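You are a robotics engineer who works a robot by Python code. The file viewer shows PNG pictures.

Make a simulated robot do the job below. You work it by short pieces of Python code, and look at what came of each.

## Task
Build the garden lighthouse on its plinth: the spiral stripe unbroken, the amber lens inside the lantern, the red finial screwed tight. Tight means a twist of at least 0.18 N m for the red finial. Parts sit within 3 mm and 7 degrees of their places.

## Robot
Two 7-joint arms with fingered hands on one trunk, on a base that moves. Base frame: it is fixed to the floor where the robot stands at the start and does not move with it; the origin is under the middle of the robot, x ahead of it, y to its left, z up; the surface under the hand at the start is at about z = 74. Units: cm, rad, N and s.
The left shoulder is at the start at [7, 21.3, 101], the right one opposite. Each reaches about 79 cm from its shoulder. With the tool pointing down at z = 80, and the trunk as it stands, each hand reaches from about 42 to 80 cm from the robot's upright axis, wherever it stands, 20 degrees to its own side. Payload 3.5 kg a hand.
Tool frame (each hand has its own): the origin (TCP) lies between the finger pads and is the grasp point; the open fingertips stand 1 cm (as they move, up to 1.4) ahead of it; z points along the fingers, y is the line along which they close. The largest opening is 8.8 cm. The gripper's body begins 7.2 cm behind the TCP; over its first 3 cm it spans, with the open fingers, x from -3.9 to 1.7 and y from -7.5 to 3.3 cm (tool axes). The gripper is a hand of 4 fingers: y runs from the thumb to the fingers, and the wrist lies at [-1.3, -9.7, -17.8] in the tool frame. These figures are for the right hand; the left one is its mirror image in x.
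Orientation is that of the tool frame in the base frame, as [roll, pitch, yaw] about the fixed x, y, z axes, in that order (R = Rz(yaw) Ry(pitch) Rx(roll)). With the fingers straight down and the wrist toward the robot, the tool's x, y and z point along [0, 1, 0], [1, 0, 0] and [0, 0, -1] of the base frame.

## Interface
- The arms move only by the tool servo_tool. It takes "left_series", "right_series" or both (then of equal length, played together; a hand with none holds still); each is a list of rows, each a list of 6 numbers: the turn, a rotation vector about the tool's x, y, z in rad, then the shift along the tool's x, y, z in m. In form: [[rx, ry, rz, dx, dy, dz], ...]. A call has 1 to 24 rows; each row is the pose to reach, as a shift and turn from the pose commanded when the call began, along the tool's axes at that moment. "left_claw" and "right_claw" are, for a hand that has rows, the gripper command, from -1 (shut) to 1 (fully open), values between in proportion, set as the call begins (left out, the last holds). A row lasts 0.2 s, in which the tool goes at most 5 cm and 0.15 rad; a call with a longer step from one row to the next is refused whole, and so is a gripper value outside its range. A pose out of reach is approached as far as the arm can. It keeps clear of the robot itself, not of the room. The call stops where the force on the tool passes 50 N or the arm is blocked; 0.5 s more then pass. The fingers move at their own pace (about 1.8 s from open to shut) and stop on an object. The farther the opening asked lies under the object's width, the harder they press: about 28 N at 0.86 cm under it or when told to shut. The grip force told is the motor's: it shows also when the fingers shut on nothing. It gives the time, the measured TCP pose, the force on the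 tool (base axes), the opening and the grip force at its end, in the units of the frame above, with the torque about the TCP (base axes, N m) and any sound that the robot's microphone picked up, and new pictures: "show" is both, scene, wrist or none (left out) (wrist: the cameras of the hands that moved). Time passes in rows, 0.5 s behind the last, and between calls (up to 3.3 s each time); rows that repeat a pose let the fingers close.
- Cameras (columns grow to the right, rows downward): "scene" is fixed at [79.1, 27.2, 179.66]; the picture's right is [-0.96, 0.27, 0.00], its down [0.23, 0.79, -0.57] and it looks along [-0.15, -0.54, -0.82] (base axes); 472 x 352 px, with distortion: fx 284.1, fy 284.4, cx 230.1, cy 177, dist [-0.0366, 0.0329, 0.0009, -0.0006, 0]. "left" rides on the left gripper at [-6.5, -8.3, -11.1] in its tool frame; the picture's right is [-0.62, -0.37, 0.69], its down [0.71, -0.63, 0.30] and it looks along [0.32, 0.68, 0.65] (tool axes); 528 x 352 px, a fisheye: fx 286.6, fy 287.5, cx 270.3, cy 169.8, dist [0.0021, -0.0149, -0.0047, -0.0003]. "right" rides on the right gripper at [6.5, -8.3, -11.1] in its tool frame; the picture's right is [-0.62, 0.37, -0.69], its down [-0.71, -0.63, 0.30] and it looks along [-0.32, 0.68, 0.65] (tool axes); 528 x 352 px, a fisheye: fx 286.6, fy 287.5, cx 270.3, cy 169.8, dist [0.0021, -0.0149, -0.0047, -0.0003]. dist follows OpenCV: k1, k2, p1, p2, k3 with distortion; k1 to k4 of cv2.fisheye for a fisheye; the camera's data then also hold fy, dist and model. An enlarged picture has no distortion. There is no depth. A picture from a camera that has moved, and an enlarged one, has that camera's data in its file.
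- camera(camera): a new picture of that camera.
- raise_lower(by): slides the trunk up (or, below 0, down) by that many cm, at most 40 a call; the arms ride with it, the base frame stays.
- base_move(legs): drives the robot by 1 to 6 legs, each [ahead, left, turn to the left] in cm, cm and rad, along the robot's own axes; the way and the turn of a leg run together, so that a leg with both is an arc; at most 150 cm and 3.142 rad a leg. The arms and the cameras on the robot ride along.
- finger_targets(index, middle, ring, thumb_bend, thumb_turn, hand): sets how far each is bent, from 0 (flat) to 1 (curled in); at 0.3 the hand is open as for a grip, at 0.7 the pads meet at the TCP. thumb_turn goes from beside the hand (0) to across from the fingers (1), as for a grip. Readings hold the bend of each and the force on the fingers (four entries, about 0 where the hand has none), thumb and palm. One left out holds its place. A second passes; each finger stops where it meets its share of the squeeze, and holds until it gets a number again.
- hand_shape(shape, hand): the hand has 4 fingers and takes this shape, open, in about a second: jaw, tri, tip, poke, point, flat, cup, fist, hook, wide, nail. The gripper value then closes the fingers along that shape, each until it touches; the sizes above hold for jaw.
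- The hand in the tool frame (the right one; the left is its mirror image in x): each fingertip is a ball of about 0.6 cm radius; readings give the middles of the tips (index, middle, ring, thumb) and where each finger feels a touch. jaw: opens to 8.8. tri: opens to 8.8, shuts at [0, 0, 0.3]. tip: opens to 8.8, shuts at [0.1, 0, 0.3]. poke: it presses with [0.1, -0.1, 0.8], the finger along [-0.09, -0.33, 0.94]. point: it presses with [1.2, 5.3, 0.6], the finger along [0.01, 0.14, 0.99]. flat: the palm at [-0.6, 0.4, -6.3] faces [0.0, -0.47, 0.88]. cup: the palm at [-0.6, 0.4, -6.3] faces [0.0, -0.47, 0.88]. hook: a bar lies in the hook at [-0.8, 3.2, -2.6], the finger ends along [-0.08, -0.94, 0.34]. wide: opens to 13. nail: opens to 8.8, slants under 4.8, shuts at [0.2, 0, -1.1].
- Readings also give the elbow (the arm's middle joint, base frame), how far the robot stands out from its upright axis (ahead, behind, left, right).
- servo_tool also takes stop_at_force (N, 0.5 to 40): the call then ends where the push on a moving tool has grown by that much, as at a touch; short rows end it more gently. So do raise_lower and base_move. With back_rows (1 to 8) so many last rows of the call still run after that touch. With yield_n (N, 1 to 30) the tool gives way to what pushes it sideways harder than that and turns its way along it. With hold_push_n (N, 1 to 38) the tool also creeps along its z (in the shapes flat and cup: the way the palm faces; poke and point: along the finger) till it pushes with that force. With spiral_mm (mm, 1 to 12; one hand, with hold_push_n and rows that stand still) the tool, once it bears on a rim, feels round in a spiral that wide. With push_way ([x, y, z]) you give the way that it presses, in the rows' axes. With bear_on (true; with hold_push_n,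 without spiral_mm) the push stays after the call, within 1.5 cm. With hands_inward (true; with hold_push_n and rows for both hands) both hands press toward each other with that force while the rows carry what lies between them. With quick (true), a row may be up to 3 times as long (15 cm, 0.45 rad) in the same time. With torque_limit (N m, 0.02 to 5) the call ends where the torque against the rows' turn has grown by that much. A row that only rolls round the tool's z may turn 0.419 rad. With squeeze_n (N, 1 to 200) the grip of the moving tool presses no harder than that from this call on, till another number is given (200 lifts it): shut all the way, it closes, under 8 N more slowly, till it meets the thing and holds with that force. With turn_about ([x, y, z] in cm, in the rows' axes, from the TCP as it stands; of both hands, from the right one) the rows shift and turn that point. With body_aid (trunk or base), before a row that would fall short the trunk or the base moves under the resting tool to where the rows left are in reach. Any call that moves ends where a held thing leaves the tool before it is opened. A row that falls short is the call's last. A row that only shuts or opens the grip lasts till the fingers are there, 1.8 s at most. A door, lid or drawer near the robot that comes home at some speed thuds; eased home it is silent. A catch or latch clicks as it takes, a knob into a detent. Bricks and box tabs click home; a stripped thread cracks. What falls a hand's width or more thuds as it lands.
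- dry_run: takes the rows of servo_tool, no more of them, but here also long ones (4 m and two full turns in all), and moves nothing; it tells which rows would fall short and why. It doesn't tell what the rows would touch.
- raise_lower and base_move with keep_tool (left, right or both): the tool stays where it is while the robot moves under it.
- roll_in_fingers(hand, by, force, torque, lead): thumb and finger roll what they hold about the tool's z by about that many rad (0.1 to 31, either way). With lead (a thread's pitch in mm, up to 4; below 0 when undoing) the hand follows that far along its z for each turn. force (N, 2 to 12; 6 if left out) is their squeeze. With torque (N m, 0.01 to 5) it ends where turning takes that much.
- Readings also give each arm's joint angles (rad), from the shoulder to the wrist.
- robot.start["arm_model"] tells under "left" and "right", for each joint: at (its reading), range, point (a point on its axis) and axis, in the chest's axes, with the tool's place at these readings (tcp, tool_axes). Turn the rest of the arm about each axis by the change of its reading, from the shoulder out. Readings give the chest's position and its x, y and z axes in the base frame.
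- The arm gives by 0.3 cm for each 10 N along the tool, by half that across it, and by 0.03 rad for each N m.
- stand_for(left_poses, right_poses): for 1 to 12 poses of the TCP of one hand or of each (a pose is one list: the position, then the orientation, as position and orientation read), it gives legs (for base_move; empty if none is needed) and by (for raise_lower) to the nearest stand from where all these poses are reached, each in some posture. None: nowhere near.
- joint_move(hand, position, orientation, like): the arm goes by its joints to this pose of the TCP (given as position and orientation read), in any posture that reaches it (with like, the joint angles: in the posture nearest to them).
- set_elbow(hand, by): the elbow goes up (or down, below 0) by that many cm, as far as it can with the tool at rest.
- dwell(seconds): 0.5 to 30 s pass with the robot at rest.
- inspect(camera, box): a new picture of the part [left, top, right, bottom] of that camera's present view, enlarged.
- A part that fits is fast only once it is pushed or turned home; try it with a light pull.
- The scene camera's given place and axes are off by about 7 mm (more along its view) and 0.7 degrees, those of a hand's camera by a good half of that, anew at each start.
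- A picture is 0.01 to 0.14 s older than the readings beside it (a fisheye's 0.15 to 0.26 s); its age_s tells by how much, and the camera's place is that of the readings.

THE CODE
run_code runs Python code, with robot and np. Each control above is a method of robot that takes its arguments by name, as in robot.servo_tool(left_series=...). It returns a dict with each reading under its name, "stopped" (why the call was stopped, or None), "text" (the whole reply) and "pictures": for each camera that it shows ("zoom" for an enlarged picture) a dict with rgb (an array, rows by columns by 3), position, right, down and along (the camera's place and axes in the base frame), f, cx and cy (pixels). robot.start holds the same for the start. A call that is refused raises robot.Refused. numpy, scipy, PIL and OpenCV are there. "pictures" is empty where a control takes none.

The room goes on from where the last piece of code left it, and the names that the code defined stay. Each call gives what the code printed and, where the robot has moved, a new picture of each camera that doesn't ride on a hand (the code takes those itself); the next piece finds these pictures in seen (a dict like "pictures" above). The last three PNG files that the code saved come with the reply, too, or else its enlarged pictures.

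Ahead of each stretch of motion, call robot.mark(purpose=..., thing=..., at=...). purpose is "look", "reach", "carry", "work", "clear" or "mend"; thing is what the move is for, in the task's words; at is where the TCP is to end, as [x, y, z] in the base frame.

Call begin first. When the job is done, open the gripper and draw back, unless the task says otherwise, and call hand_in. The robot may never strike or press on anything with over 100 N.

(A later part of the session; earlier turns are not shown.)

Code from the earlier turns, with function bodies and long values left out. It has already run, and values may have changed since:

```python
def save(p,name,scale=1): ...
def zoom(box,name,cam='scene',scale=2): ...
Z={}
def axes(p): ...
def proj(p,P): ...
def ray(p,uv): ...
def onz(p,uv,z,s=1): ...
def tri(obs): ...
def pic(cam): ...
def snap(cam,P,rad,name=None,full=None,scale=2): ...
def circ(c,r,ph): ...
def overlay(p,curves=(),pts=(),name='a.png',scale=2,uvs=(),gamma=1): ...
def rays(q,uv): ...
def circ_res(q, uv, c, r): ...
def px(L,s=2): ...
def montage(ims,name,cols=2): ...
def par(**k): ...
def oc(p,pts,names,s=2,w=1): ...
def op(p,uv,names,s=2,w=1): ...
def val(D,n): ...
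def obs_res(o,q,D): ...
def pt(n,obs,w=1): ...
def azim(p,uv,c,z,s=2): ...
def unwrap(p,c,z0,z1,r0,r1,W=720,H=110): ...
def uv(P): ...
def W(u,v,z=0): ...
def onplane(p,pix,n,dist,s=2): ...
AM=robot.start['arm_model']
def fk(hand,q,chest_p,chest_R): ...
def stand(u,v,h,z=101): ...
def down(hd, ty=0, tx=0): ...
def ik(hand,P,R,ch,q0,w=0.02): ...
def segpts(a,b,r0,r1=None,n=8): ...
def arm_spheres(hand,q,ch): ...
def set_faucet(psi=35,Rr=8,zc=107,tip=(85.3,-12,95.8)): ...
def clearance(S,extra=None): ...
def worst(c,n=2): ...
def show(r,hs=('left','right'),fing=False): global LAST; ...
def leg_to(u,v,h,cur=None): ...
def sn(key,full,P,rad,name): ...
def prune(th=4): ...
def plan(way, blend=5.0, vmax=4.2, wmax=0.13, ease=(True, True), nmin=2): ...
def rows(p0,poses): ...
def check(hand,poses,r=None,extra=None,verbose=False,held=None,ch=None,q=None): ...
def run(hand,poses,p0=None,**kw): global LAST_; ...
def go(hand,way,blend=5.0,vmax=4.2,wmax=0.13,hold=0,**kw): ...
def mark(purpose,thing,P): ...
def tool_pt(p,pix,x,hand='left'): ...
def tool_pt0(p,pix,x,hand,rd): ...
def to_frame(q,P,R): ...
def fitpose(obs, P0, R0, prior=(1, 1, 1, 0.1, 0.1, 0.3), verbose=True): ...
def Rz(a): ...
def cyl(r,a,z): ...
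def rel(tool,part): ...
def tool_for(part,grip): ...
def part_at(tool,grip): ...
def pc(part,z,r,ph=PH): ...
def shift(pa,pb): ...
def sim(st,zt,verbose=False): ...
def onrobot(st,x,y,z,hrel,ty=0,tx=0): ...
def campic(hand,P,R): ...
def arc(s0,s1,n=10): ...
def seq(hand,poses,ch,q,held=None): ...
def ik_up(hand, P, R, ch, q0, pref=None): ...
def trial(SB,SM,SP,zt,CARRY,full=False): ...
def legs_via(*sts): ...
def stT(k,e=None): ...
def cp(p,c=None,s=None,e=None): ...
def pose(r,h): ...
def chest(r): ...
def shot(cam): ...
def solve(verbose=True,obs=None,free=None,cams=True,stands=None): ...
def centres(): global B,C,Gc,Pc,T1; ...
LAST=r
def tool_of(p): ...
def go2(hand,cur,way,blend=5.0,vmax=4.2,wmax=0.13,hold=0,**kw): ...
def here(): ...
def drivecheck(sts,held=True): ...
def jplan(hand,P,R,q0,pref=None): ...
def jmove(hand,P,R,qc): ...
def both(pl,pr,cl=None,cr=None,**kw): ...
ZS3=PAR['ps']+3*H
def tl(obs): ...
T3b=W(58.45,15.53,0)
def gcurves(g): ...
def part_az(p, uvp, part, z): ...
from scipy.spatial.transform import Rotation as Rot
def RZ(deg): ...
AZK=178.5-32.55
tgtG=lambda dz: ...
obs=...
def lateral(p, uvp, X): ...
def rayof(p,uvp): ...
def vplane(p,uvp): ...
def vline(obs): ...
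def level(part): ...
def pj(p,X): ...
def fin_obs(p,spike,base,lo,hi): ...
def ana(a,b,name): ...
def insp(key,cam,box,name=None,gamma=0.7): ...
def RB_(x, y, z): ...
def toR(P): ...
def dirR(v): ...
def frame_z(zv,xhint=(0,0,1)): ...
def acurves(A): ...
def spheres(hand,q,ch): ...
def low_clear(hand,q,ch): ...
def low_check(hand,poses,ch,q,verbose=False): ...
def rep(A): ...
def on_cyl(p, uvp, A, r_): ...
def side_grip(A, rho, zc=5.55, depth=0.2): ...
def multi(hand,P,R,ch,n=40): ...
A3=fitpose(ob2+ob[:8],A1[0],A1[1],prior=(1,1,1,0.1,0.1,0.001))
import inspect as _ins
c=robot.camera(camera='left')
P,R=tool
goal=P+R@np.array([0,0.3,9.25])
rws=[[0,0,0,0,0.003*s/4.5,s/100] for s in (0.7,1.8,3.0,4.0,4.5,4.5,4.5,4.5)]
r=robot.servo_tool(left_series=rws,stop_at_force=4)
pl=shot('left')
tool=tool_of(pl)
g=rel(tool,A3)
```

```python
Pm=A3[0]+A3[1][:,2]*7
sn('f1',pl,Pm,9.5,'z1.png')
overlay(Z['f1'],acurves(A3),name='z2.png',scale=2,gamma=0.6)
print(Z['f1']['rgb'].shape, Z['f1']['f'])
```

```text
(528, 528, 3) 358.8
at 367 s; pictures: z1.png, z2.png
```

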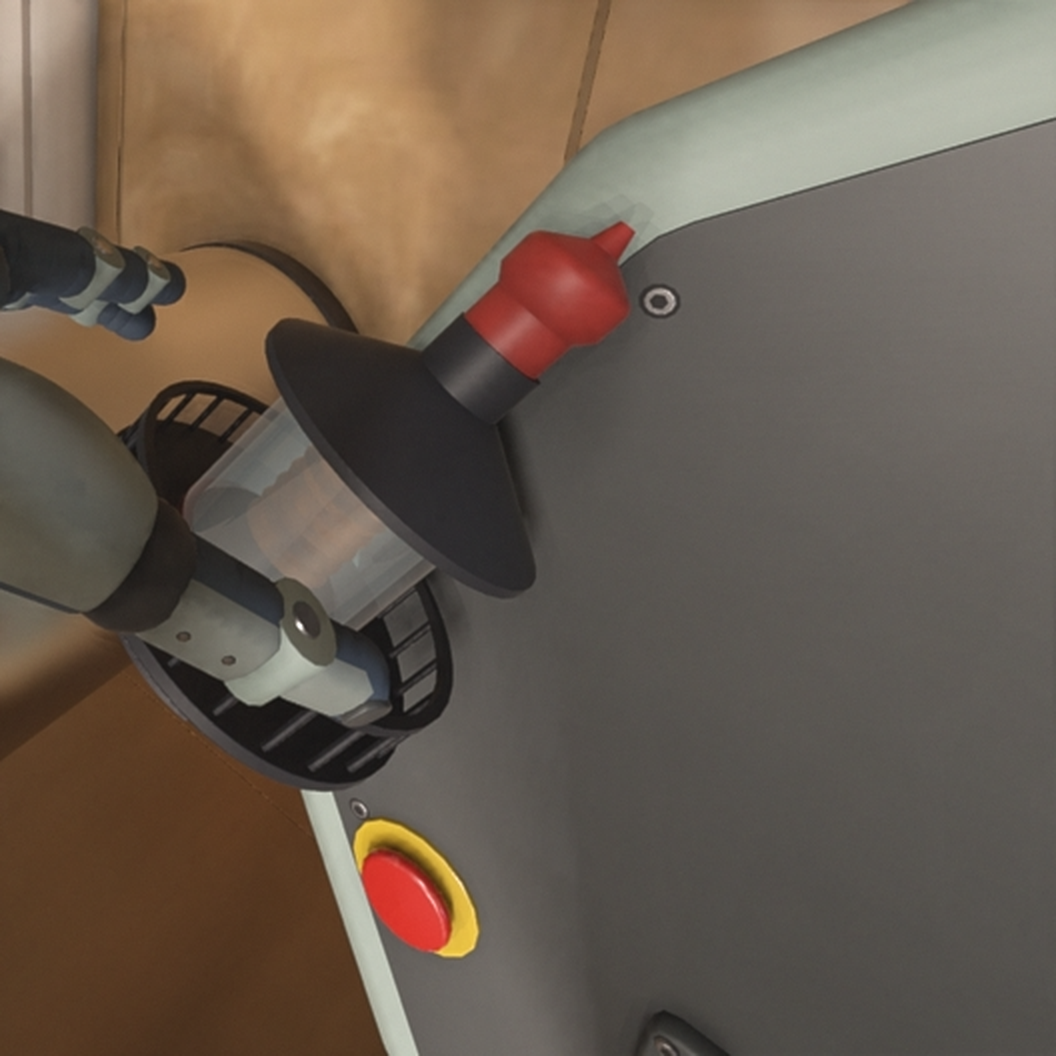

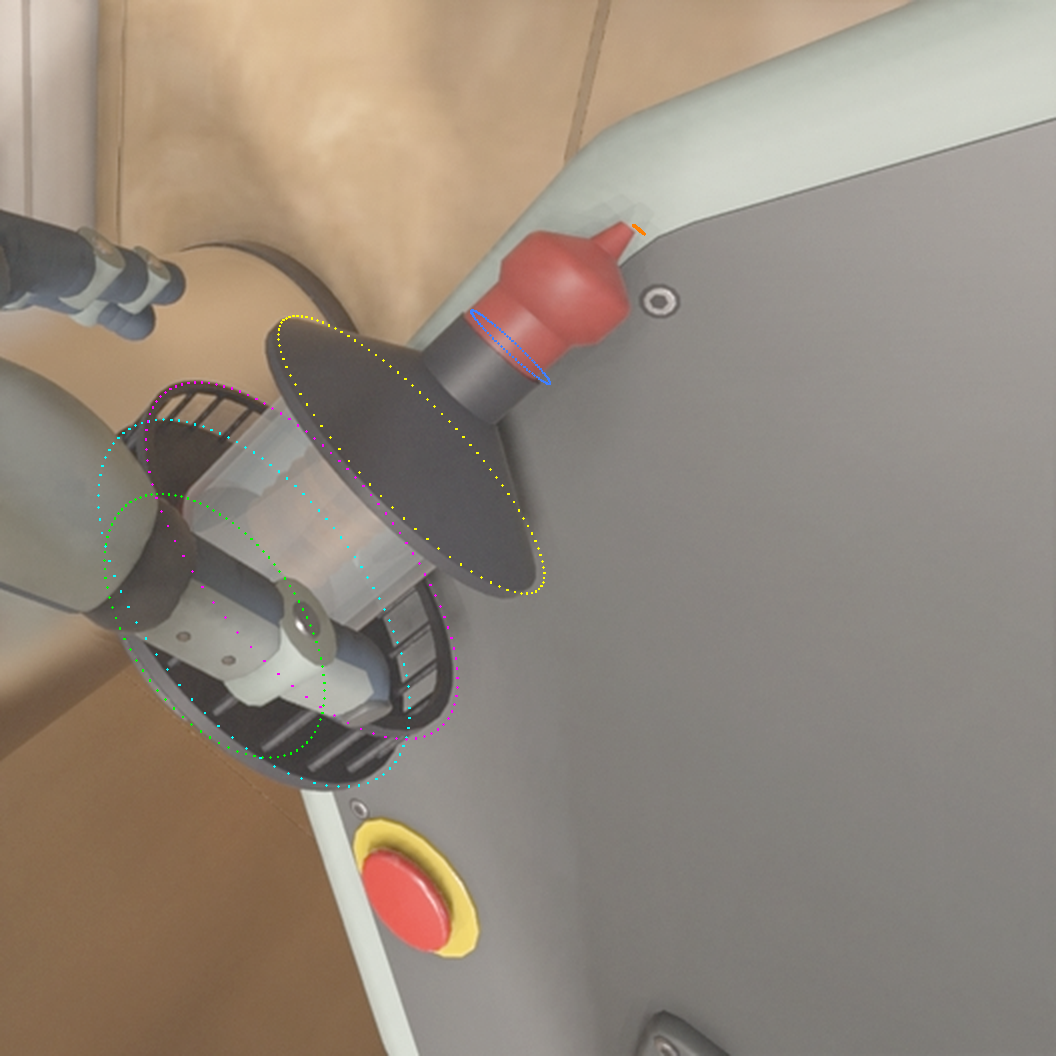

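```python
rws=[[0,0,0,0.0012*min(1,s/1.5),-0.0005*min(1,s/1.5),s/100] for s in (0.5,1.0,1.5,2.0,2.5,3.0,3.4,3.8,4.1,4.35,4.55,4.55,4.55,4.55)]
r=robot.servo_tool(left_series=rws,stop_at_force=2.0)
show(r,('left',),True)
```

```text
t 370.3 stopped: None base [ 9.59 15.83] -0.3 chest z 101.31 {}
  left uv [19.34 37.3  29.46] hd 67.2 z [-0.46 -0.17 -0.87] F [0.1, 0.0, 0.8] M [-0.01, -0.02, 0.01] w 8.73 grip 0.1 q [0.351, 0.353, 1.257, 1.007, 0.712, 0.801, 0.159] elb [26.13 44.44 74.09]
   tips [[-0.47, 5.1, 0.27], [0.92, 5.13, 0.29], [2.7, 8.25, -1.98], [-0.02, -5.17, 0.13]] bend [0.29, 0.28, 0.0, 0.35, 0.98] ff [0.0, 0.0, 0.1, 0.0, 0.0, 0.0] {}
at 370 s; pictures: scene
```

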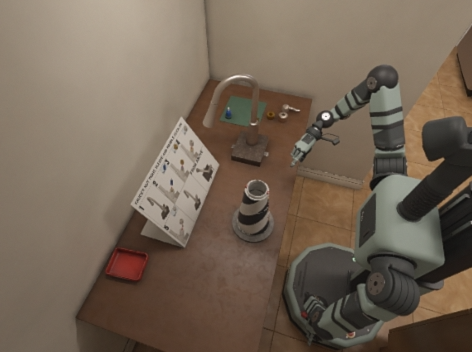

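```python
pl=shot('left')
tool=tool_of(pl)
overlay(pl,acurves(A3),name='a.png',scale=2,gamma=0.7)
g=rel(tool,A3)
print(g, g[0]+g[1][:,2]*5.75)
Pm=A3[0]+A3[1][:,2]*7
sn('f2',pl,Pm,8.5,'z1.png')
```

```text
(array([ 5.48, -0.24,  0.36]), array([[ 0.02, -0.01, -1.  ],
       [-0.83, -0.55, -0.01],
       [-0.55,  0.84, -0.02]])) [-0.27 -0.33  0.26]
at 370 s; pictures: a.png, z1.png
```

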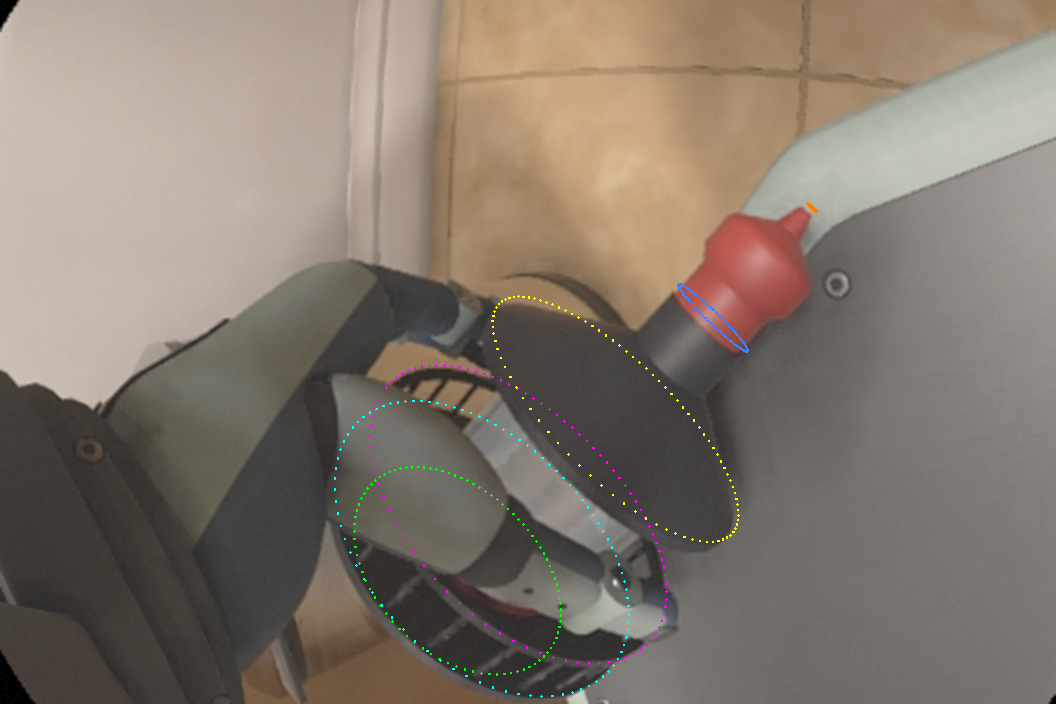

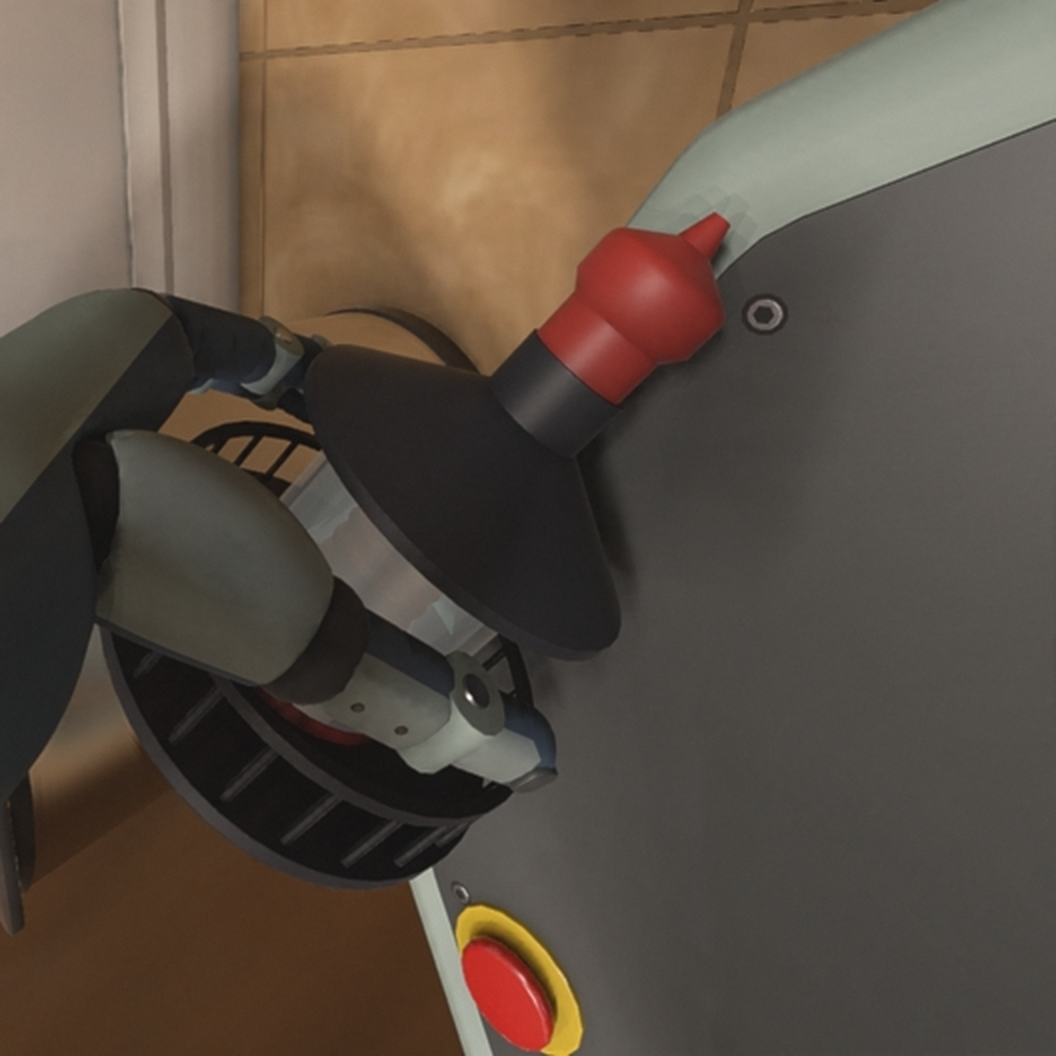

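```python
r=robot.finger_targets(index=0.68,middle=0.68,thumb_bend=0.68,hand='left')
show(r,('left',),True)
print(r['text'][:1200])
```

```text
t 371.6 stopped: None base [ 9.59 15.83] -0.3 chest z 101.31 {}
  left uv [19.36 37.26 29.48] hd 67.2 z [-0.46 -0.17 -0.87] F [-0.9, -0.6, 0.4] M [0.01, 0.04, -0.03] w 4.62 grip 7.4 q [0.353, 0.353, 1.257, 1.009, 0.714, 0.801, 0.159] elb [26.13 44.44 74.09]
   tips [[-0.7, 3.44, 0.68], [1.06, 3.47, 0.68], [2.7, 8.25, -1.98], [0.27, -2.65, 0.48]] bend [0.41, 0.43, 0.0, 0.34, 1.0] ff [3.7, 3.0, 0.0, 0.0, 7.4, 0.1] {'left_touch': [[-0.69, 3.21, -0.05], [1.14, 3.19, 0.5], None, [0.26, -2.35, 0.4]]}
clock: 371.6
left_position: [36.44, 20.89, 29.48]
left_orientation: [-2.758, -0.339, 2.043]
left_contact_force: [-0.9, -0.6, 0.4]
left_mean force: [-0.17, -0.23, 0.44]
left_moment: [0.01, 0.04, -0.03]
left_gripper_width: 4.62
left_finger_force: 7.4
left_shape: fingers
left_bend: [0.41, 0.43, 0.0, 0.34, 1.0]
left_finger forces: [3.7, 3.0, 0.0, 0.0, 7.4, 0.1]
left_fingertips: [[-0.7, 3.44, 0.68], [1.06, 3.47, 0.68], [2.7, 8.25, -1.98], [0.27, -2.65, 0.48]]
left_touch: [[-0.69, 3.21, -0.05], [1.14, 3.19, 0.5], -, [0.26, -2.35, 0.4]]
left_joint angles: [0.353, 0.353, 1.257, 1.009, 0.714, 0.801, 0.159]
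left_elbow: [45.93, 23.4, 74.09]
right_position: [35.3, -32.46, 88.94]
right_orientation: [2.701, 0.005, 2.082]
right_contact_force: [-0.1, 0.1, -0.4]
right_mean force: [0.04, 0.02, 0.1]
right_moment: [-0.02, 0.01, -0.02]
right_gripper_width: 6.6
right_finger_force: 0.0
right_shape: tip
right_bend: [0.4, 0.93, 0.95, 0.39, 1.0]
right_finger forces: [0.0, 0.0, 0.0, 0.1, 0.1, 0.0]
right_fingertips: [[0.01, 3.87, 0.28], [-0.82, -0.34, -4.03], [-2.05, -0.62, -4.72], [0.01, -4.02, 0.25]]
right_joint angles: [2.737, 0.454, -0.756, 2.251, -1.143, -0.459, -1.473]
right_elbow: [13.07, -32.22, 123.8
at 372 s; pictures: scene
```

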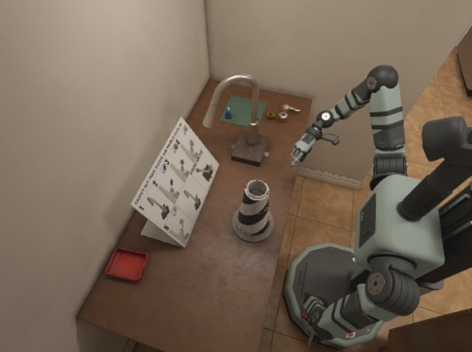

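```python
r=robot.dwell(seconds=0.8)
show(r,('left',),True)
pl=shot('left')
tool=tool_of(pl)
overlay(pl,acurves(A3),name='a.png',scale=2,gamma=0.7)
Pm=A3[0]+A3[1][:,2]*7
sn('f3',pl,Pm,8.5,'z1.png')
```

```text
t 372.4 stopped: None base [ 9.59 15.83] -0.3 chest z 101.31 {}
  left uv [19.44 37.15 29.42] hd 67.4 z [-0.45 -0.17 -0.88] F [0.7, -0.3, -0.4] M [0.02, -0.06, 0.0] w 4.7 grip 7.8 q [0.353, 0.351, 1.258, 1.007, 0.714, 0.803, 0.161] elb [26.13 44.44 74.09]
   tips [[-0.62, 3.5, 0.57], [1.06, 3.47, 0.68], [2.7, 8.25, -1.98], [0.42, -2.63, 0.54]] bend [0.4, 0.43, 0.0, 0.34, 1.0] ff [5.4, 2.8, 0.1, 0.1, 7.7, 0.1] {'left_touch': [[-0.8, 3.23, -0.12], [1.15, 3.29, 0.52], None, [0.41, -2.42, 0.46]]}
at 372 s; pictures: scene, a.png, z1.png
```

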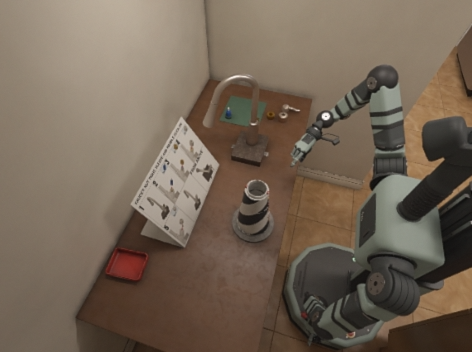

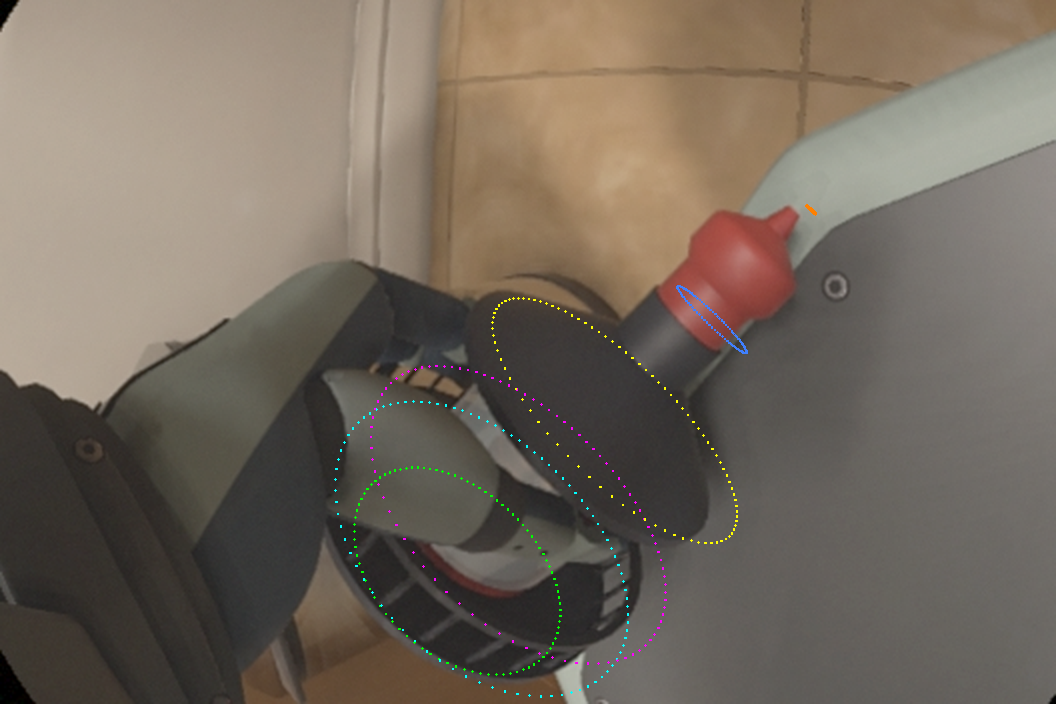

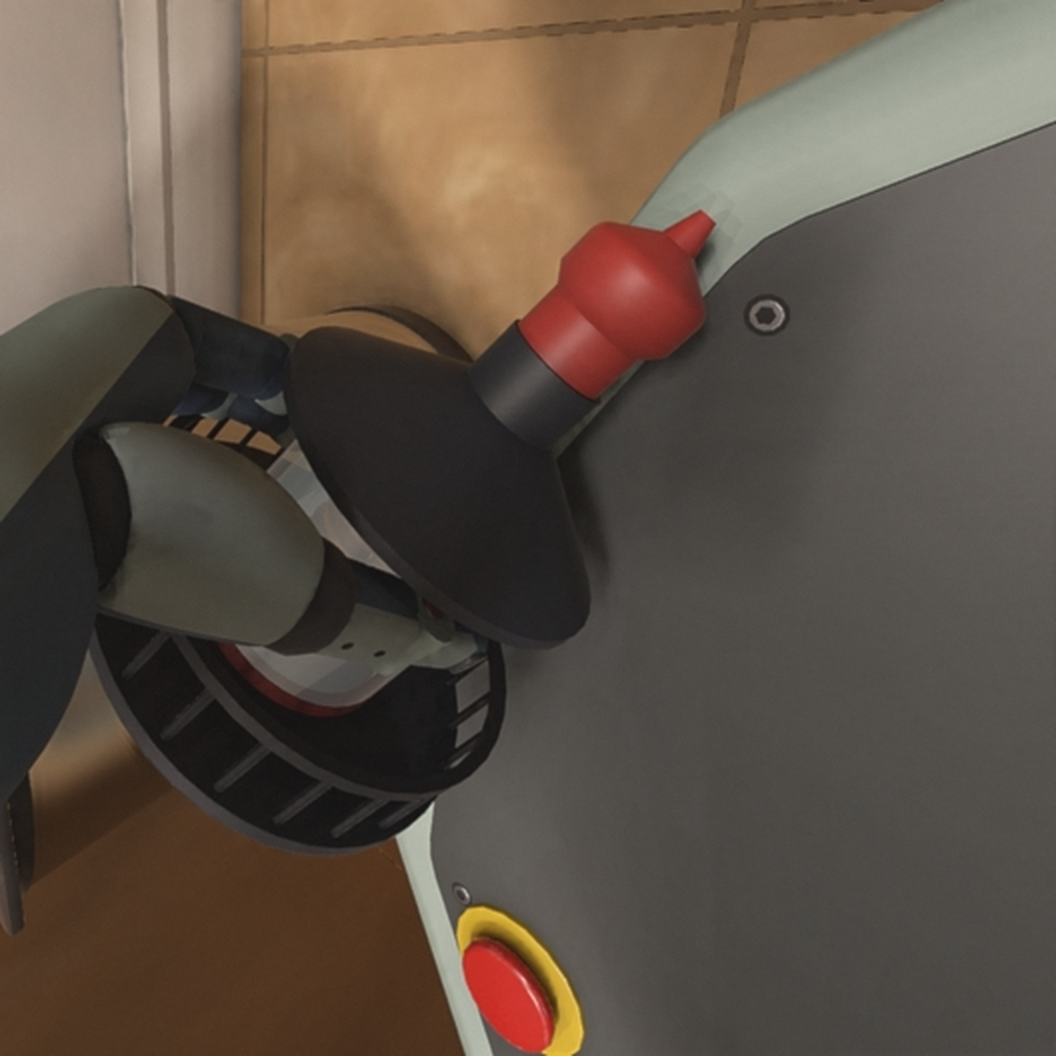

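```python
import dis
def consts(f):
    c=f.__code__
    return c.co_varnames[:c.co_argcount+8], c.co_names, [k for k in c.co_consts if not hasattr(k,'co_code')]
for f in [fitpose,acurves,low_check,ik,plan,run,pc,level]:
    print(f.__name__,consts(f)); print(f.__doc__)
try:
    print(obs[:2] if False else [ (type(o[0]),)+tuple(o[1:]) for o in obs])
except Exception as e: print(e)
```

```text
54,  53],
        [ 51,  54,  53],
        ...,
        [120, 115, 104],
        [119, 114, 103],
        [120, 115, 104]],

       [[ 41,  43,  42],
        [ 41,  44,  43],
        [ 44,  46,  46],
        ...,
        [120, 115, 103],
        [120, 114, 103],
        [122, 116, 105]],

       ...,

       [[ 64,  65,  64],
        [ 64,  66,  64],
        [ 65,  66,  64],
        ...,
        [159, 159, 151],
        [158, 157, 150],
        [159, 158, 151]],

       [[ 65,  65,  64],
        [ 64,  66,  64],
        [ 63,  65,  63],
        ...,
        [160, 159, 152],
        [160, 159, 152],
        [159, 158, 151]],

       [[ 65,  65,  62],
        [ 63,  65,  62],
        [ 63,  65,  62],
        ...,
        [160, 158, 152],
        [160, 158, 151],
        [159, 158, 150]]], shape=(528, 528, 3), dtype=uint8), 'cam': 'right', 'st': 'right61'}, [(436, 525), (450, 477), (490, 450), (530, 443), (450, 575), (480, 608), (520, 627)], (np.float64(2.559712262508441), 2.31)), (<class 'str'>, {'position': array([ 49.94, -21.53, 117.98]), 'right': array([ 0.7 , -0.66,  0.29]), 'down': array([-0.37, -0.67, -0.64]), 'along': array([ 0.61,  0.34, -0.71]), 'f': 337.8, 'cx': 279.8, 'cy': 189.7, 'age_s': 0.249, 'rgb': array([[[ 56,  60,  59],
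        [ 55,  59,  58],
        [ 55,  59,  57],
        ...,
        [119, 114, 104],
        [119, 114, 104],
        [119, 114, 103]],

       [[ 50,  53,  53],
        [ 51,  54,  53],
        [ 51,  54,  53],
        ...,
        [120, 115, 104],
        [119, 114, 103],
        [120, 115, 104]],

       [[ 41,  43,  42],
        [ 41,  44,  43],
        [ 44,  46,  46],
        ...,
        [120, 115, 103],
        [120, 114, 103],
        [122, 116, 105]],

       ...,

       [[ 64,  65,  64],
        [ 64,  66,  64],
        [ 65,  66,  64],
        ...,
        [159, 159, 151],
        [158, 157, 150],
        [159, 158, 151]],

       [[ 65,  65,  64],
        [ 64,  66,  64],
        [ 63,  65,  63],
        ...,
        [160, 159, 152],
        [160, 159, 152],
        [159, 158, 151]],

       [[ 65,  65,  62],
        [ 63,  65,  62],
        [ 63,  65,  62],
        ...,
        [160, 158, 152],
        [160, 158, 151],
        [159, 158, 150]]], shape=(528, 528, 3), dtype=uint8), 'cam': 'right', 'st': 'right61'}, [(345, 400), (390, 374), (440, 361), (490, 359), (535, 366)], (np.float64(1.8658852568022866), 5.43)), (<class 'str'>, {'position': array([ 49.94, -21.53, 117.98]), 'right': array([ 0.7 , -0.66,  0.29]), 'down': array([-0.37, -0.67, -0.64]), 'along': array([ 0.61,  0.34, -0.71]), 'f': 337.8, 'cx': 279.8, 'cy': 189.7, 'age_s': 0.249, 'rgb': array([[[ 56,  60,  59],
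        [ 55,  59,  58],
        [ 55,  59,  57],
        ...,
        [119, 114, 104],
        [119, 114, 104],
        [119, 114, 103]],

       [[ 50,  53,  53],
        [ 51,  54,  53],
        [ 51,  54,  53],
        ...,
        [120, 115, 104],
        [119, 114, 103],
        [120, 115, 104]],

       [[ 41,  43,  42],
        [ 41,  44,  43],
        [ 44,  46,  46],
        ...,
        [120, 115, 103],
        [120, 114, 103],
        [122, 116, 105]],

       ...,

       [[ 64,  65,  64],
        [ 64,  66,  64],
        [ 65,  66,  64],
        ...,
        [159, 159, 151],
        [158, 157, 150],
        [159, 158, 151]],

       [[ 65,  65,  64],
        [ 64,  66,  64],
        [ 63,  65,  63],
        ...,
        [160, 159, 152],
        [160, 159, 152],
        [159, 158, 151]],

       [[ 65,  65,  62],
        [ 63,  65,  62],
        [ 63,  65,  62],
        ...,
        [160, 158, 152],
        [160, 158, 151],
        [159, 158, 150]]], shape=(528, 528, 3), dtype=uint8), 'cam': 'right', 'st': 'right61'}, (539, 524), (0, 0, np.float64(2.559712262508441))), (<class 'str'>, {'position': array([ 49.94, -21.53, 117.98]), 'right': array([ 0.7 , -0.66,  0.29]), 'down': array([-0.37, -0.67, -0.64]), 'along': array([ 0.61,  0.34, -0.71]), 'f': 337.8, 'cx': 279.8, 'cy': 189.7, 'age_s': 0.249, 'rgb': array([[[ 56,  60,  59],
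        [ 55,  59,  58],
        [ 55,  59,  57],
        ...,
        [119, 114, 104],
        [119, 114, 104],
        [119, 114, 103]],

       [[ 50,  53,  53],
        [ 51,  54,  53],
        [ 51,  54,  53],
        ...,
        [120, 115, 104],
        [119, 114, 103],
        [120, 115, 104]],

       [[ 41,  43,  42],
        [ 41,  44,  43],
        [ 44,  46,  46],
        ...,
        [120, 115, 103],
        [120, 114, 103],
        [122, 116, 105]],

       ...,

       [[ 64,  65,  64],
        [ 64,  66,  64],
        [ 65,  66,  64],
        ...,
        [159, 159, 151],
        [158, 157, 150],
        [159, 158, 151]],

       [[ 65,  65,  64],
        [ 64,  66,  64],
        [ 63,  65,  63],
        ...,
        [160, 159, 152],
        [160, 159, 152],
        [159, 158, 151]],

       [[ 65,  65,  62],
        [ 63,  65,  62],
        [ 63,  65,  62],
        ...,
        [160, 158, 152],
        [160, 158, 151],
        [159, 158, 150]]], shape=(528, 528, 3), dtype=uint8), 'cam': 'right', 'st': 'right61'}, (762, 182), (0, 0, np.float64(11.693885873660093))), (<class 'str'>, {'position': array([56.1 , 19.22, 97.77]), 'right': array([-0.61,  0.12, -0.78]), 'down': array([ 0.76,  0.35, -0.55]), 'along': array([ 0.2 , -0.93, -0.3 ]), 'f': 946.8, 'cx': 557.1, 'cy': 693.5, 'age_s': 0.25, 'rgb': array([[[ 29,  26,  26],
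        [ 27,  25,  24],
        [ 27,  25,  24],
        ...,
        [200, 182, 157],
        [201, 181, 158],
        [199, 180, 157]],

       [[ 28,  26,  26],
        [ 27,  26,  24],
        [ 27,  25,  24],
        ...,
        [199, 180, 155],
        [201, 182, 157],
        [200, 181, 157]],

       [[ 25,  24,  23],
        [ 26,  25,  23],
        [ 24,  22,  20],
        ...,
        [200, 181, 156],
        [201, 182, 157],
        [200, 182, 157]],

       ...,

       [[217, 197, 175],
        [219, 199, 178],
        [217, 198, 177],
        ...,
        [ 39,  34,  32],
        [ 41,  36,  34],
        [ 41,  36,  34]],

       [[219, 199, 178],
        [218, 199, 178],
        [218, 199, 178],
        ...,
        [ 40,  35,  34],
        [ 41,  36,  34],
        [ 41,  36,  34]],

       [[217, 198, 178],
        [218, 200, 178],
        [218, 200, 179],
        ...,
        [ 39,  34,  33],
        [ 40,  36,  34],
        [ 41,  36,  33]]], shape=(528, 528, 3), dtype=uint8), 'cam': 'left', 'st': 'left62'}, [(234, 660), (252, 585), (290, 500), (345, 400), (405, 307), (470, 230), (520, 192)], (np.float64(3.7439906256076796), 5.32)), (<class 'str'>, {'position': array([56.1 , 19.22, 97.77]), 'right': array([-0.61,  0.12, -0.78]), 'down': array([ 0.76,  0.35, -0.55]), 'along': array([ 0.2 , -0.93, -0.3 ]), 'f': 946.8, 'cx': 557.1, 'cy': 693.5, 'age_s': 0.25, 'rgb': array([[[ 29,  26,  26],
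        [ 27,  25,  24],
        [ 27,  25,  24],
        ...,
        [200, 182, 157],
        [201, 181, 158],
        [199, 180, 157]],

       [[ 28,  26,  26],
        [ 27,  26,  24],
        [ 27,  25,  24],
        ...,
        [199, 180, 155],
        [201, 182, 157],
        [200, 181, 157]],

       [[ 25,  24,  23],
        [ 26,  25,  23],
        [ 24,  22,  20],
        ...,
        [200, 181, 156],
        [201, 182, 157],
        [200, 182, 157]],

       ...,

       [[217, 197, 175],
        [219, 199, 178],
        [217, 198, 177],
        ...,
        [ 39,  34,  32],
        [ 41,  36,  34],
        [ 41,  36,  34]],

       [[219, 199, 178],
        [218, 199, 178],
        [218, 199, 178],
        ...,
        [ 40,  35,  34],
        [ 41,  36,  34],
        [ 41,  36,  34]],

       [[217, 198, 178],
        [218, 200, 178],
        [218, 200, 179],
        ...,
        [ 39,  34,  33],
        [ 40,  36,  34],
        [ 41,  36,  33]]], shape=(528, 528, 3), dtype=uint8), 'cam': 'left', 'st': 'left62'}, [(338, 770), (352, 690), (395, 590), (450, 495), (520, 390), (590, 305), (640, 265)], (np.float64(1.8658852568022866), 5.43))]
at 372 s; pictures: none, as the robot has not moved
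```

```python
print([o[0] for o in obs])
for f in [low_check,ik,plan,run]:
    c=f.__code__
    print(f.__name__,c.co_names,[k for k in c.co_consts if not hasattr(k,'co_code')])
pz=Z['f3']
TC,TP=obs[0][0],[o[0] for o in obs if isinstance(o[2],tuple)][0]
ob=[(TC,pz,[(289,400),(305,460),(345,520),(400,575),(470,628),(540,648)],(7.3,4.28)),
    (TC,pz,[(97,660),(140,742),(210,813),(280,847),(330,854),(380,845)],(1.42,5.43)),
    (TC,pz,[(505,700),(495,745),(465,780),(420,797),(350,795),(280,755),(215,693)],(3.6,5.32)),
    (TC,pz,[(525,345),(560,380),(590,399)],(10.93,1.19)),
    (TP,pz,(708,216),(0,0,14.6))]
res=fitpose(ob,A3[0],A3[1],prior=(1,1,1,0.1,0.1,0.01))
print(type(res),len(res))
```

```text
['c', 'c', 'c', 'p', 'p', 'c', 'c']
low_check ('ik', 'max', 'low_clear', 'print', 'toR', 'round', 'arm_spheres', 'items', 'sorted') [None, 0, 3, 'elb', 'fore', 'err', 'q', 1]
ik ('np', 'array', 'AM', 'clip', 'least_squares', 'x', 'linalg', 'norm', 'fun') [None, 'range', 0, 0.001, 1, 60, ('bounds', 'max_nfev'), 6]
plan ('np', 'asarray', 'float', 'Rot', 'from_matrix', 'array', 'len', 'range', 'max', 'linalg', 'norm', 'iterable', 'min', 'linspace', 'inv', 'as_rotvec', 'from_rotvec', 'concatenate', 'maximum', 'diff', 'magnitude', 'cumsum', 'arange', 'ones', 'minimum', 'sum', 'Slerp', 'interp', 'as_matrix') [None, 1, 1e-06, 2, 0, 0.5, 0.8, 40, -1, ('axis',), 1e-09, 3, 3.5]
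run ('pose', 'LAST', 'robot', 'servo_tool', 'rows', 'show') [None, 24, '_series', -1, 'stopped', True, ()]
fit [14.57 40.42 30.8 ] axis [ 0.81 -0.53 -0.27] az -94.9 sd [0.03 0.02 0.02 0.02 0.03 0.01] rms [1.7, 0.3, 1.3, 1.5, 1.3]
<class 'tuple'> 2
at 372 s; pictures: none, as the robot has not moved
```

```python
A4=res
GT=rel(tool,A4)
print(GT, GT[0]+GT[1][:,2]*5.75)
overlay(pz,acurves(A4),name='z2.png',scale=2,gamma=0.6)
tgt_part=(np.array([T3b[0],T3b[1],ZS3]),RZ(AZK))
print(T3b,ZS3,AZK)
tt=tool_for(tgt_part,GT)
print(toR(tt[0]),tt[1])
ch=chest(LAST); print(ch)
print([n for n in ['fk','FK','fkine','low_clear'] if n in globals()])
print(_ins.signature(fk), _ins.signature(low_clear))
c=low_clear.__code__; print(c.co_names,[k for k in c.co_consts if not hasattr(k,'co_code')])
```

```text
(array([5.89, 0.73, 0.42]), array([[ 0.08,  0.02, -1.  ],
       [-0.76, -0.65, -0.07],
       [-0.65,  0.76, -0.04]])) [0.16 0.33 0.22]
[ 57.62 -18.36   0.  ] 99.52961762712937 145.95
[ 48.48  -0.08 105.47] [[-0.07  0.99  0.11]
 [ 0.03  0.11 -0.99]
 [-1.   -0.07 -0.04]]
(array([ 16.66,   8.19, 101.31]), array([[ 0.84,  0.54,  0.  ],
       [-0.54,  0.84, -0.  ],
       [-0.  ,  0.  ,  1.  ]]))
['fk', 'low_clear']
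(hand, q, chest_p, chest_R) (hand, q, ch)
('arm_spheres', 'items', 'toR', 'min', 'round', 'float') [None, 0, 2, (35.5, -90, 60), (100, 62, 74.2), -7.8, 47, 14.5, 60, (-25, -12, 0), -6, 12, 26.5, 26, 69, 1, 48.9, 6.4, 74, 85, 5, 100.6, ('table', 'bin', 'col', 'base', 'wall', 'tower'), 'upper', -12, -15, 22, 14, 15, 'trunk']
at 372 s; pictures: z2.png
```

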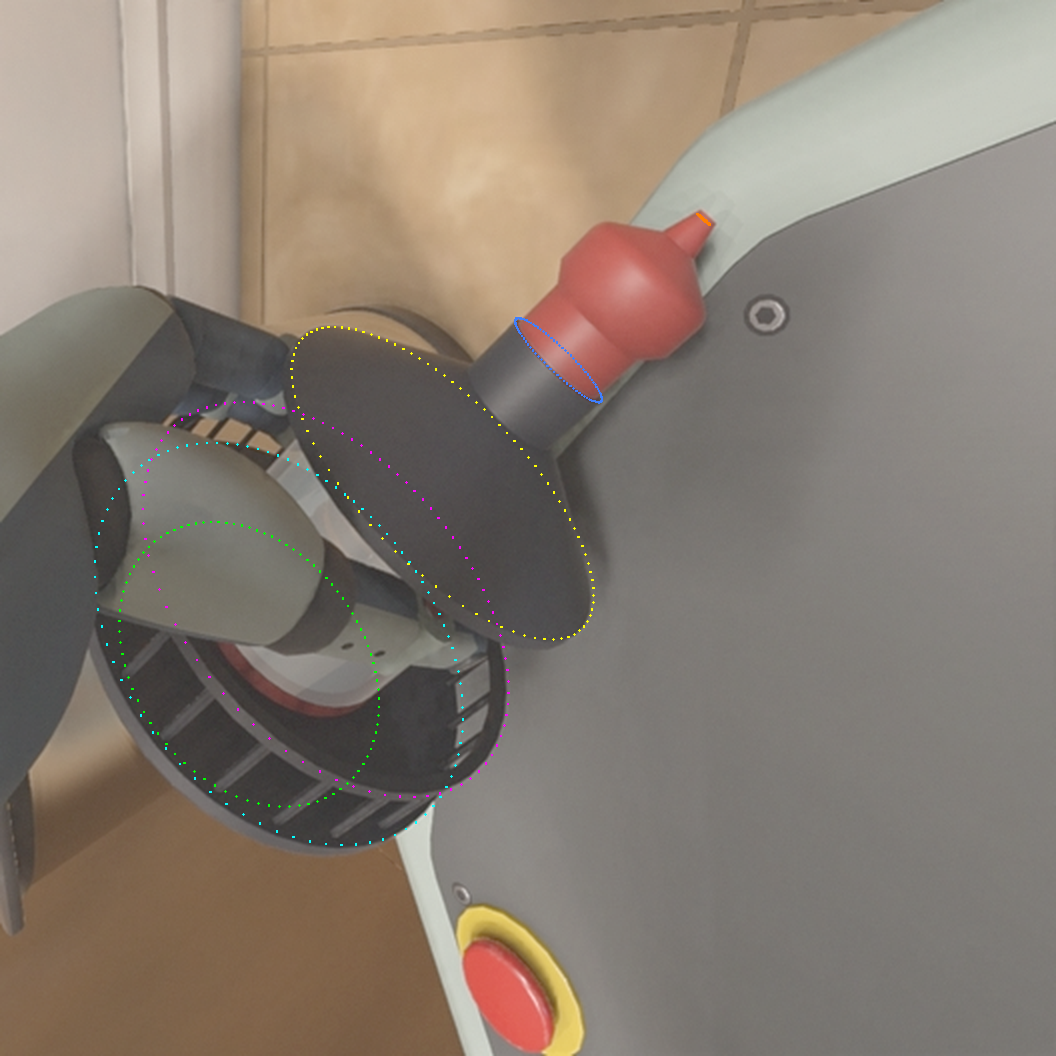

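```python
ch0=chest(LAST)
chU=(ch0[0]+[0,0,15.5],ch0[1])
q0=np.array(LAST['left_joint angles'])
pre_part=(np.array([T3b[0],T3b[1],ZS3+3.5]),RZ(AZK))
tp=tool_for(pre_part,GT)
q1,e=ik('left',tp[0],tp[1],chU,np.array([1.02,0.63,1.49,2.3,-1.11,0.92,-1.19]))
print(q1.round(2),e)
print(AM['left']['range'] if isinstance(AM['left'],dict) and 'range' in AM['left'] else type(AM['left']))
o=fk('left',q0,*chU); print(len(o), toR(o[0]))
def part_pts(Tl):
    A=part_at(Tl,GT)
    return [(A[0]+A[1][:,2]*z,r) for z,r in [(2.2,5.8),(7.5,4.4),(12.5,2.3)]]
def part_clear(Tl):
    d={}
    for c,r in part_pts(Tl):
        c=toR(c)
        dx=np.maximum(np.maximum(np.array([35.5,-90,60])-c,c-np.array([100,62,74.2])),0)
        d['table']=min(d.get('table',99),np.linalg.norm(dx)-r)
        dx=np.maximum(np.maximum(np.array([-25,-12,0])-c,c-np.array([-6,12,130])),0)
        d['col']=min(d.get('col',99),np.linalg.norm(dx)-r)
        d['tower']=min(d.get('tower',99),np.hypot(max(0,np.hypot(c[0]-48.5,c[1])-4.5),max(0,c[2]-100.6))-r)
    return {k:round(float(v),1) for k,v in d.items()}
for s in np.linspace(0,1,11):
    q=q0+(q1-q0)*s
    o=fk('left',q,*chU)
    A=part_at((o[0],o[1]),GT)
    print(round(s,1),toR(o[0]).round(1),'axis z',A[1][2,2].round(2),'tz',o[1][2,2].round(2),low_clear('left',q,chU),part_clear((o[0],o[1])))
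```

```text
[ 0.64  0.24  1.9   2.32 -1.47  0.96 -2.03] 0.00018996064125463037
[[-1.15192, 2.96706], [-0.40143, 2.56563], [-2.56563, 2.56563], [0.03491, 2.51327], [-1.46608, 1.46608], [-2.00713, 2.00713], [-3.00197, 3.00197]]
3 [ 9.75 21.49 44.97]
0.0 [ 9.8 21.5 45. ] axis z -0.27 tz -0.88 {'table': (13.5, 'fore'), 'bin': (10.7, 'fing'), 'col': (9.9, 'upper'), 'base': (16.1, 'fing'), 'wall': (34.6, 'fore'), 'tower': (25.8, 'fore'), 'trunk': (9.5, 'fore')} {'table': 24.3, 'col': 11.5, 'tower': 31.3}
0.1 [15.2 11.8 46.2] axis z -0.04 tz -0.86 {'table': (12.0, 'fore'), 'bin': (22.3, 'fing'), 'col': (9.9, 'upper'), 'base': (15.8, 'fing'), 'wall': (34.9, 'upper'), 'tower': (22.7, 'fore'), 'trunk': (8.9, 'fore')} {'table': 18.5, 'col': 12.7, 'tower': 22.3}
0.2 [21.3  3.2 50. ] axis z 0.21 tz -0.82 {'table': (8.7, 'cam'), 'bin': (27.5, 'fore'), 'col': (9.9, 'upper'), 'base': (18.9, 'fing'), 'wall': (35.3, 'fore'), 'tower': (17.6, 'cam'), 'trunk': (8.2, 'fore')} {'table': 10.5, 'col': 18.9, 'tower': 15.4}
0.3 [27.5 -3.9 56.1] axis z 0.45 tz -0.76 {'table': (3.1, 'fing'), 'bin': (29.6, 'fore'), 'col': (9.9, 'upper'), 'base': (25.3, 'fing'), 'wall': (35.6, 'upper'), 'tower': (13.1, 'cam'), 'trunk': (7.2, 'fore')} {'table': 1.4, 'col': 25.5, 'tower': 11.4}
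0.4 [33.4 -9.  63.8] axis z 0.65 tz -0.67 {'table': (-2.5, 'fing'), 'bin': (30.8, 'upper'), 'col': (9.9, 'upper'), 'base': (34.8, 'fing'), 'wall': (35.9, 'upper'), 'tower': (8.2, 'fing'), 'trunk': (6.5, 'fore')} {'table': -3.5, 'col': 31.9, 'tower': 7.9}
0.5 [ 38.6 -11.8  72.6] axis z 0.79 tz -0.57 {'table': (-2.7, 'fing'), 'bin': (31.7, 'fore'), 'col': (9.9, 'upper'), 'base': (45.5, 'fing'), 'wall': (36.3, 'fore'), 'tower': (1.3, 'fing'), 'trunk': (5.7, 'fore')} {'table': -5.8, 'col': 37.6, 'tower': 4.8}
0.6 [ 42.8 -12.4  81.7] axis z 0.89 tz -0.45 {'table': (3.4, 'fing'), 'bin': (32.6, 'fore'), 'col': (9.9, 'upper'), 'base': (56.0, 'fing'), 'wall': (36.6, 'fore'), 'tower': (-1.3, 'fing'), 'trunk': (5.3, 'fore')} {'table': -1.8, 'col': 42.2, 'tower': 2.6}
0.7 [ 45.8 -11.1  90.4] axis z 0.95 tz -0.33 {'table': (12.5, 'fing'), 'bin': (33.5, 'fore'), 'col': (9.9, 'upper'), 'base': (61.2, 'upper'), 'wall': (36.9, 'fore'), 'tower': (-2.6, 'fing'), 'trunk': (5.2, 'fore')} {'table': 6.7, 'col': 45.7, 'tower': 0.3}
0.8 [47.7 -8.2 98. ] axis z 0.98 tz -0.22 {'table': (16.7, 'fore'), 'bin': (34.4, 'fore'), 'col': (9.9, 'upper'), 'base': (61.8, 'fore'), 'wall': (37.2, 'fore'), 'tower': (-3.1, 'wrist'), 'trunk': (5.4, 'fore')} {'table': 14.3, 'col': 47.9, 'tower': -2.7}
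0.9 [ 48.5  -4.3 104.3] axis z 1.0 tz -0.12 {'table': (16.7, 'fore'), 'bin': (35.3, 'upper'), 'col': (9.9, 'upper'), 'base': (62.4, 'fore'), 'wall': (37.4, 'upper'), 'tower': (0.3, 'fing'), 'trunk': (5.8, 'fore')} {'table': 20.6, 'col': 49.0, 'tower': -5.8}
1.0 [ 48.5  -0.1 109. ] axis z 1.0 tz -0.04 {'table': (16.8, 'fore'), 'bin': (36.3, 'fore'), 'col': (9.9, 'upper'), 'base': (63.0, 'fore'), 'wall': (37.7, 'fore'), 'tower': (4.6, 'wrist'), 'trunk': (5.8, 'fore')} {'table': 25.2, 'col': 49.1, 'tower': -1.2}
at 372 s; pictures: none, as the robot has not moved
```

```python
rng=np.array(AM['left']['range'])
def margin(q): return float(np.min(np.minimum(q-rng[:,0],rng[:,1]-q)))
for dz in (10,15.5,20):
    chx=(ch0[0]+[0,0,dz],ch0[1])
    print('dz',dz)
    for q7 in (-0.4,-0.8,-1.2,-1.6):
        from scipy.optimize import least_squares
        def f(q):
            o=fk('left',q,*chx)
            return np.r_[(o[0]-tt[0]),20*Rot.from_matrix(o[1]@tt[1].T).as_rotvec(),3*(q[6]-q7)]
        s=least_squares(f,np.array([1.02,0.63,1.49,2.3,-1.11,0.92,q7]),bounds=(rng[:,0],rng[:,1]))
        q=s.x
        sp=arm_spheres('left',q,chx)
        print('  ',q.round(2),'err',np.abs(s.fun[:6]).max().round(2),'margin',round(margin(q),2),low_clear('left',q,chx))
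print({k:(len(v) if hasattr(v,'__len__') else v) for k,v in sp.items()} if isinstance(sp,dict) else type(sp))
```

```text
dz 10
   [ 2.19  0.02  0.35  2.34 -1.47  1.55 -0.17] err 0.54 margin 0.0 {'table': (26.6, 'fore'), 'bin': (47.5, 'upper'), 'col': (9.9, 'upper'), 'base': (74.9, 'fore'), 'wall': (41.6, 'upper'), 'tower': (1.5, 'fing'), 'trunk': (11.4, 'wrist')}
   [ 2.04  0.23  0.55  2.33 -1.47  1.48 -0.47] err 0.93 margin 0.0 {'table': (25.3, 'fore'), 'bin': (47.5, 'upper'), 'col': (9.9, 'upper'), 'base': (73.6, 'fore'), 'wall': (37.0, 'fore'), 'tower': (1.7, 'fing'), 'trunk': (11.9, 'fore')}
   [ 1.12  0.49  1.48  2.32 -1.47  1.14 -1.49] err 1.47 margin 0.0 {'table': (19.8, 'fore'), 'bin': (42.1, 'upper'), 'col': (9.9, 'upper'), 'base': (68.5, 'fore'), 'wall': (30.9, 'fore'), 'tower': (1.1, 'wrist'), 'trunk': (9.4, 'fore')}
   [ 0.8   0.34  1.8   2.33 -1.47  1.04 -1.86] err 0.74 margin 0.0 {'table': (13.6, 'fore'), 'bin': (35.3, 'fore'), 'col': (9.9, 'upper'), 'base': (61.5, 'upper'), 'wall': (35.0, 'upper'), 'tower': (1.0, 'wrist'), 'trunk': (7.5, 'fore')}
dz 15.5
   [ 2.15 -0.25  0.15  2.26 -1.47  1.63  0.14] err 0.95 margin 0.0 {'table': (27.7, 'wrist'), 'bin': (52.8, 'upper'), 'col': (9.9, 'upper'), 'base': (76.3, 'fore'), 'wall': (41.6, 'upper'), 'tower': (1.6, 'fing'), 'trunk': (11.5, 'wrist')}
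   [ 1.07  0.5   1.32  2.24 -1.47  0.98 -1.35] err 1.29 margin 0.0 {'table': (22.3, 'fore'), 'bin': (45.0, 'upper'), 'col': (9.9, 'upper'), 'base': (69.2, 'fore'), 'wall': (30.4, 'fore'), 'tower': (1.1, 'fing'), 'trunk': (8.6, 'fore')}
   [ 0.89  0.45  1.51  2.25 -1.47  0.93 -1.55] err 0.69 margin 0.0 {'table': (20.5, 'upper'), 'bin': (40.8, 'upper'), 'col': (9.9, 'upper'), 'base': (68.8, 'fore'), 'wall': (31.8, 'fore'), 'tower': (1.1, 'fing'), 'trunk': (7.3, 'fore')}
   [ 0.76  0.39  1.64  2.26 -1.47  0.9  -1.71] err 0.19 margin 0.0 {'table': (18.5, 'upper'), 'bin': (38.0, 'upper'), 'col': (9.9, 'upper'), 'base': (66.3, 'fore'), 'wall': (33.5, 'fore'), 'tower': (1.2, 'fing'), 'trunk': (6.4, 'fore')}
dz 20
   [ 1.08  0.5   1.16  2.14 -1.47  0.9  -1.19] err 1.33 margin 0.0 {'table': (23.0, 'fore'), 'bin': (47.8, 'fore'), 'col': (9.9, 'upper'), 'base': (69.9, 'fore'), 'wall': (30.4, 'fore'), 'tower': (1.0, 'wrist'), 'trunk': (8.4, 'fore')}
   [ 0.95  0.48  1.3   2.15 -1.47  0.86 -1.33] err 0.81 margin 0.0 {'table': (23.2, 'fore'), 'bin': (45.7, 'fore'), 'col': (9.9, 'upper'), 'base': (69.7, 'fore'), 'wall': (30.9, 'upper'), 'tower': (1.0, 'fing'), 'trunk': (7.4, 'fore')}
   [ 0.85  0.46  1.41  2.16 -1.47  0.83 -1.45] err 0.35 margin 0.0 {'table': (23.6, 'fore'), 'bin': (43.3, 'upper'), 'col': (9.9, 'upper'), 'base': (69.8, 'fore'), 'wall': (31.6, 'upper'), 'tower': (1.1, 'fing'), 'trunk': (6.6, 'fore')}
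   [ 0.52  0.41  1.79  2.19 -1.22  0.74 -1.6 ] err 0.0 margin 0.25 {'table': (21.5, 'fore'), 'bin': (36.3, 'upper'), 'col': (9.9, 'upper'), 'base': (66.5, 'upper'), 'wall': (33.0, 'upper'), 'tower': (1.2, 'fing'), 'trunk': (4.5, 'fore')}
{'upper': 8, 'fore': 11, 'wrist': 7, 'cam': 4, 'fing': 6}
at 372 s; pictures: none, as the robot has not moved
```

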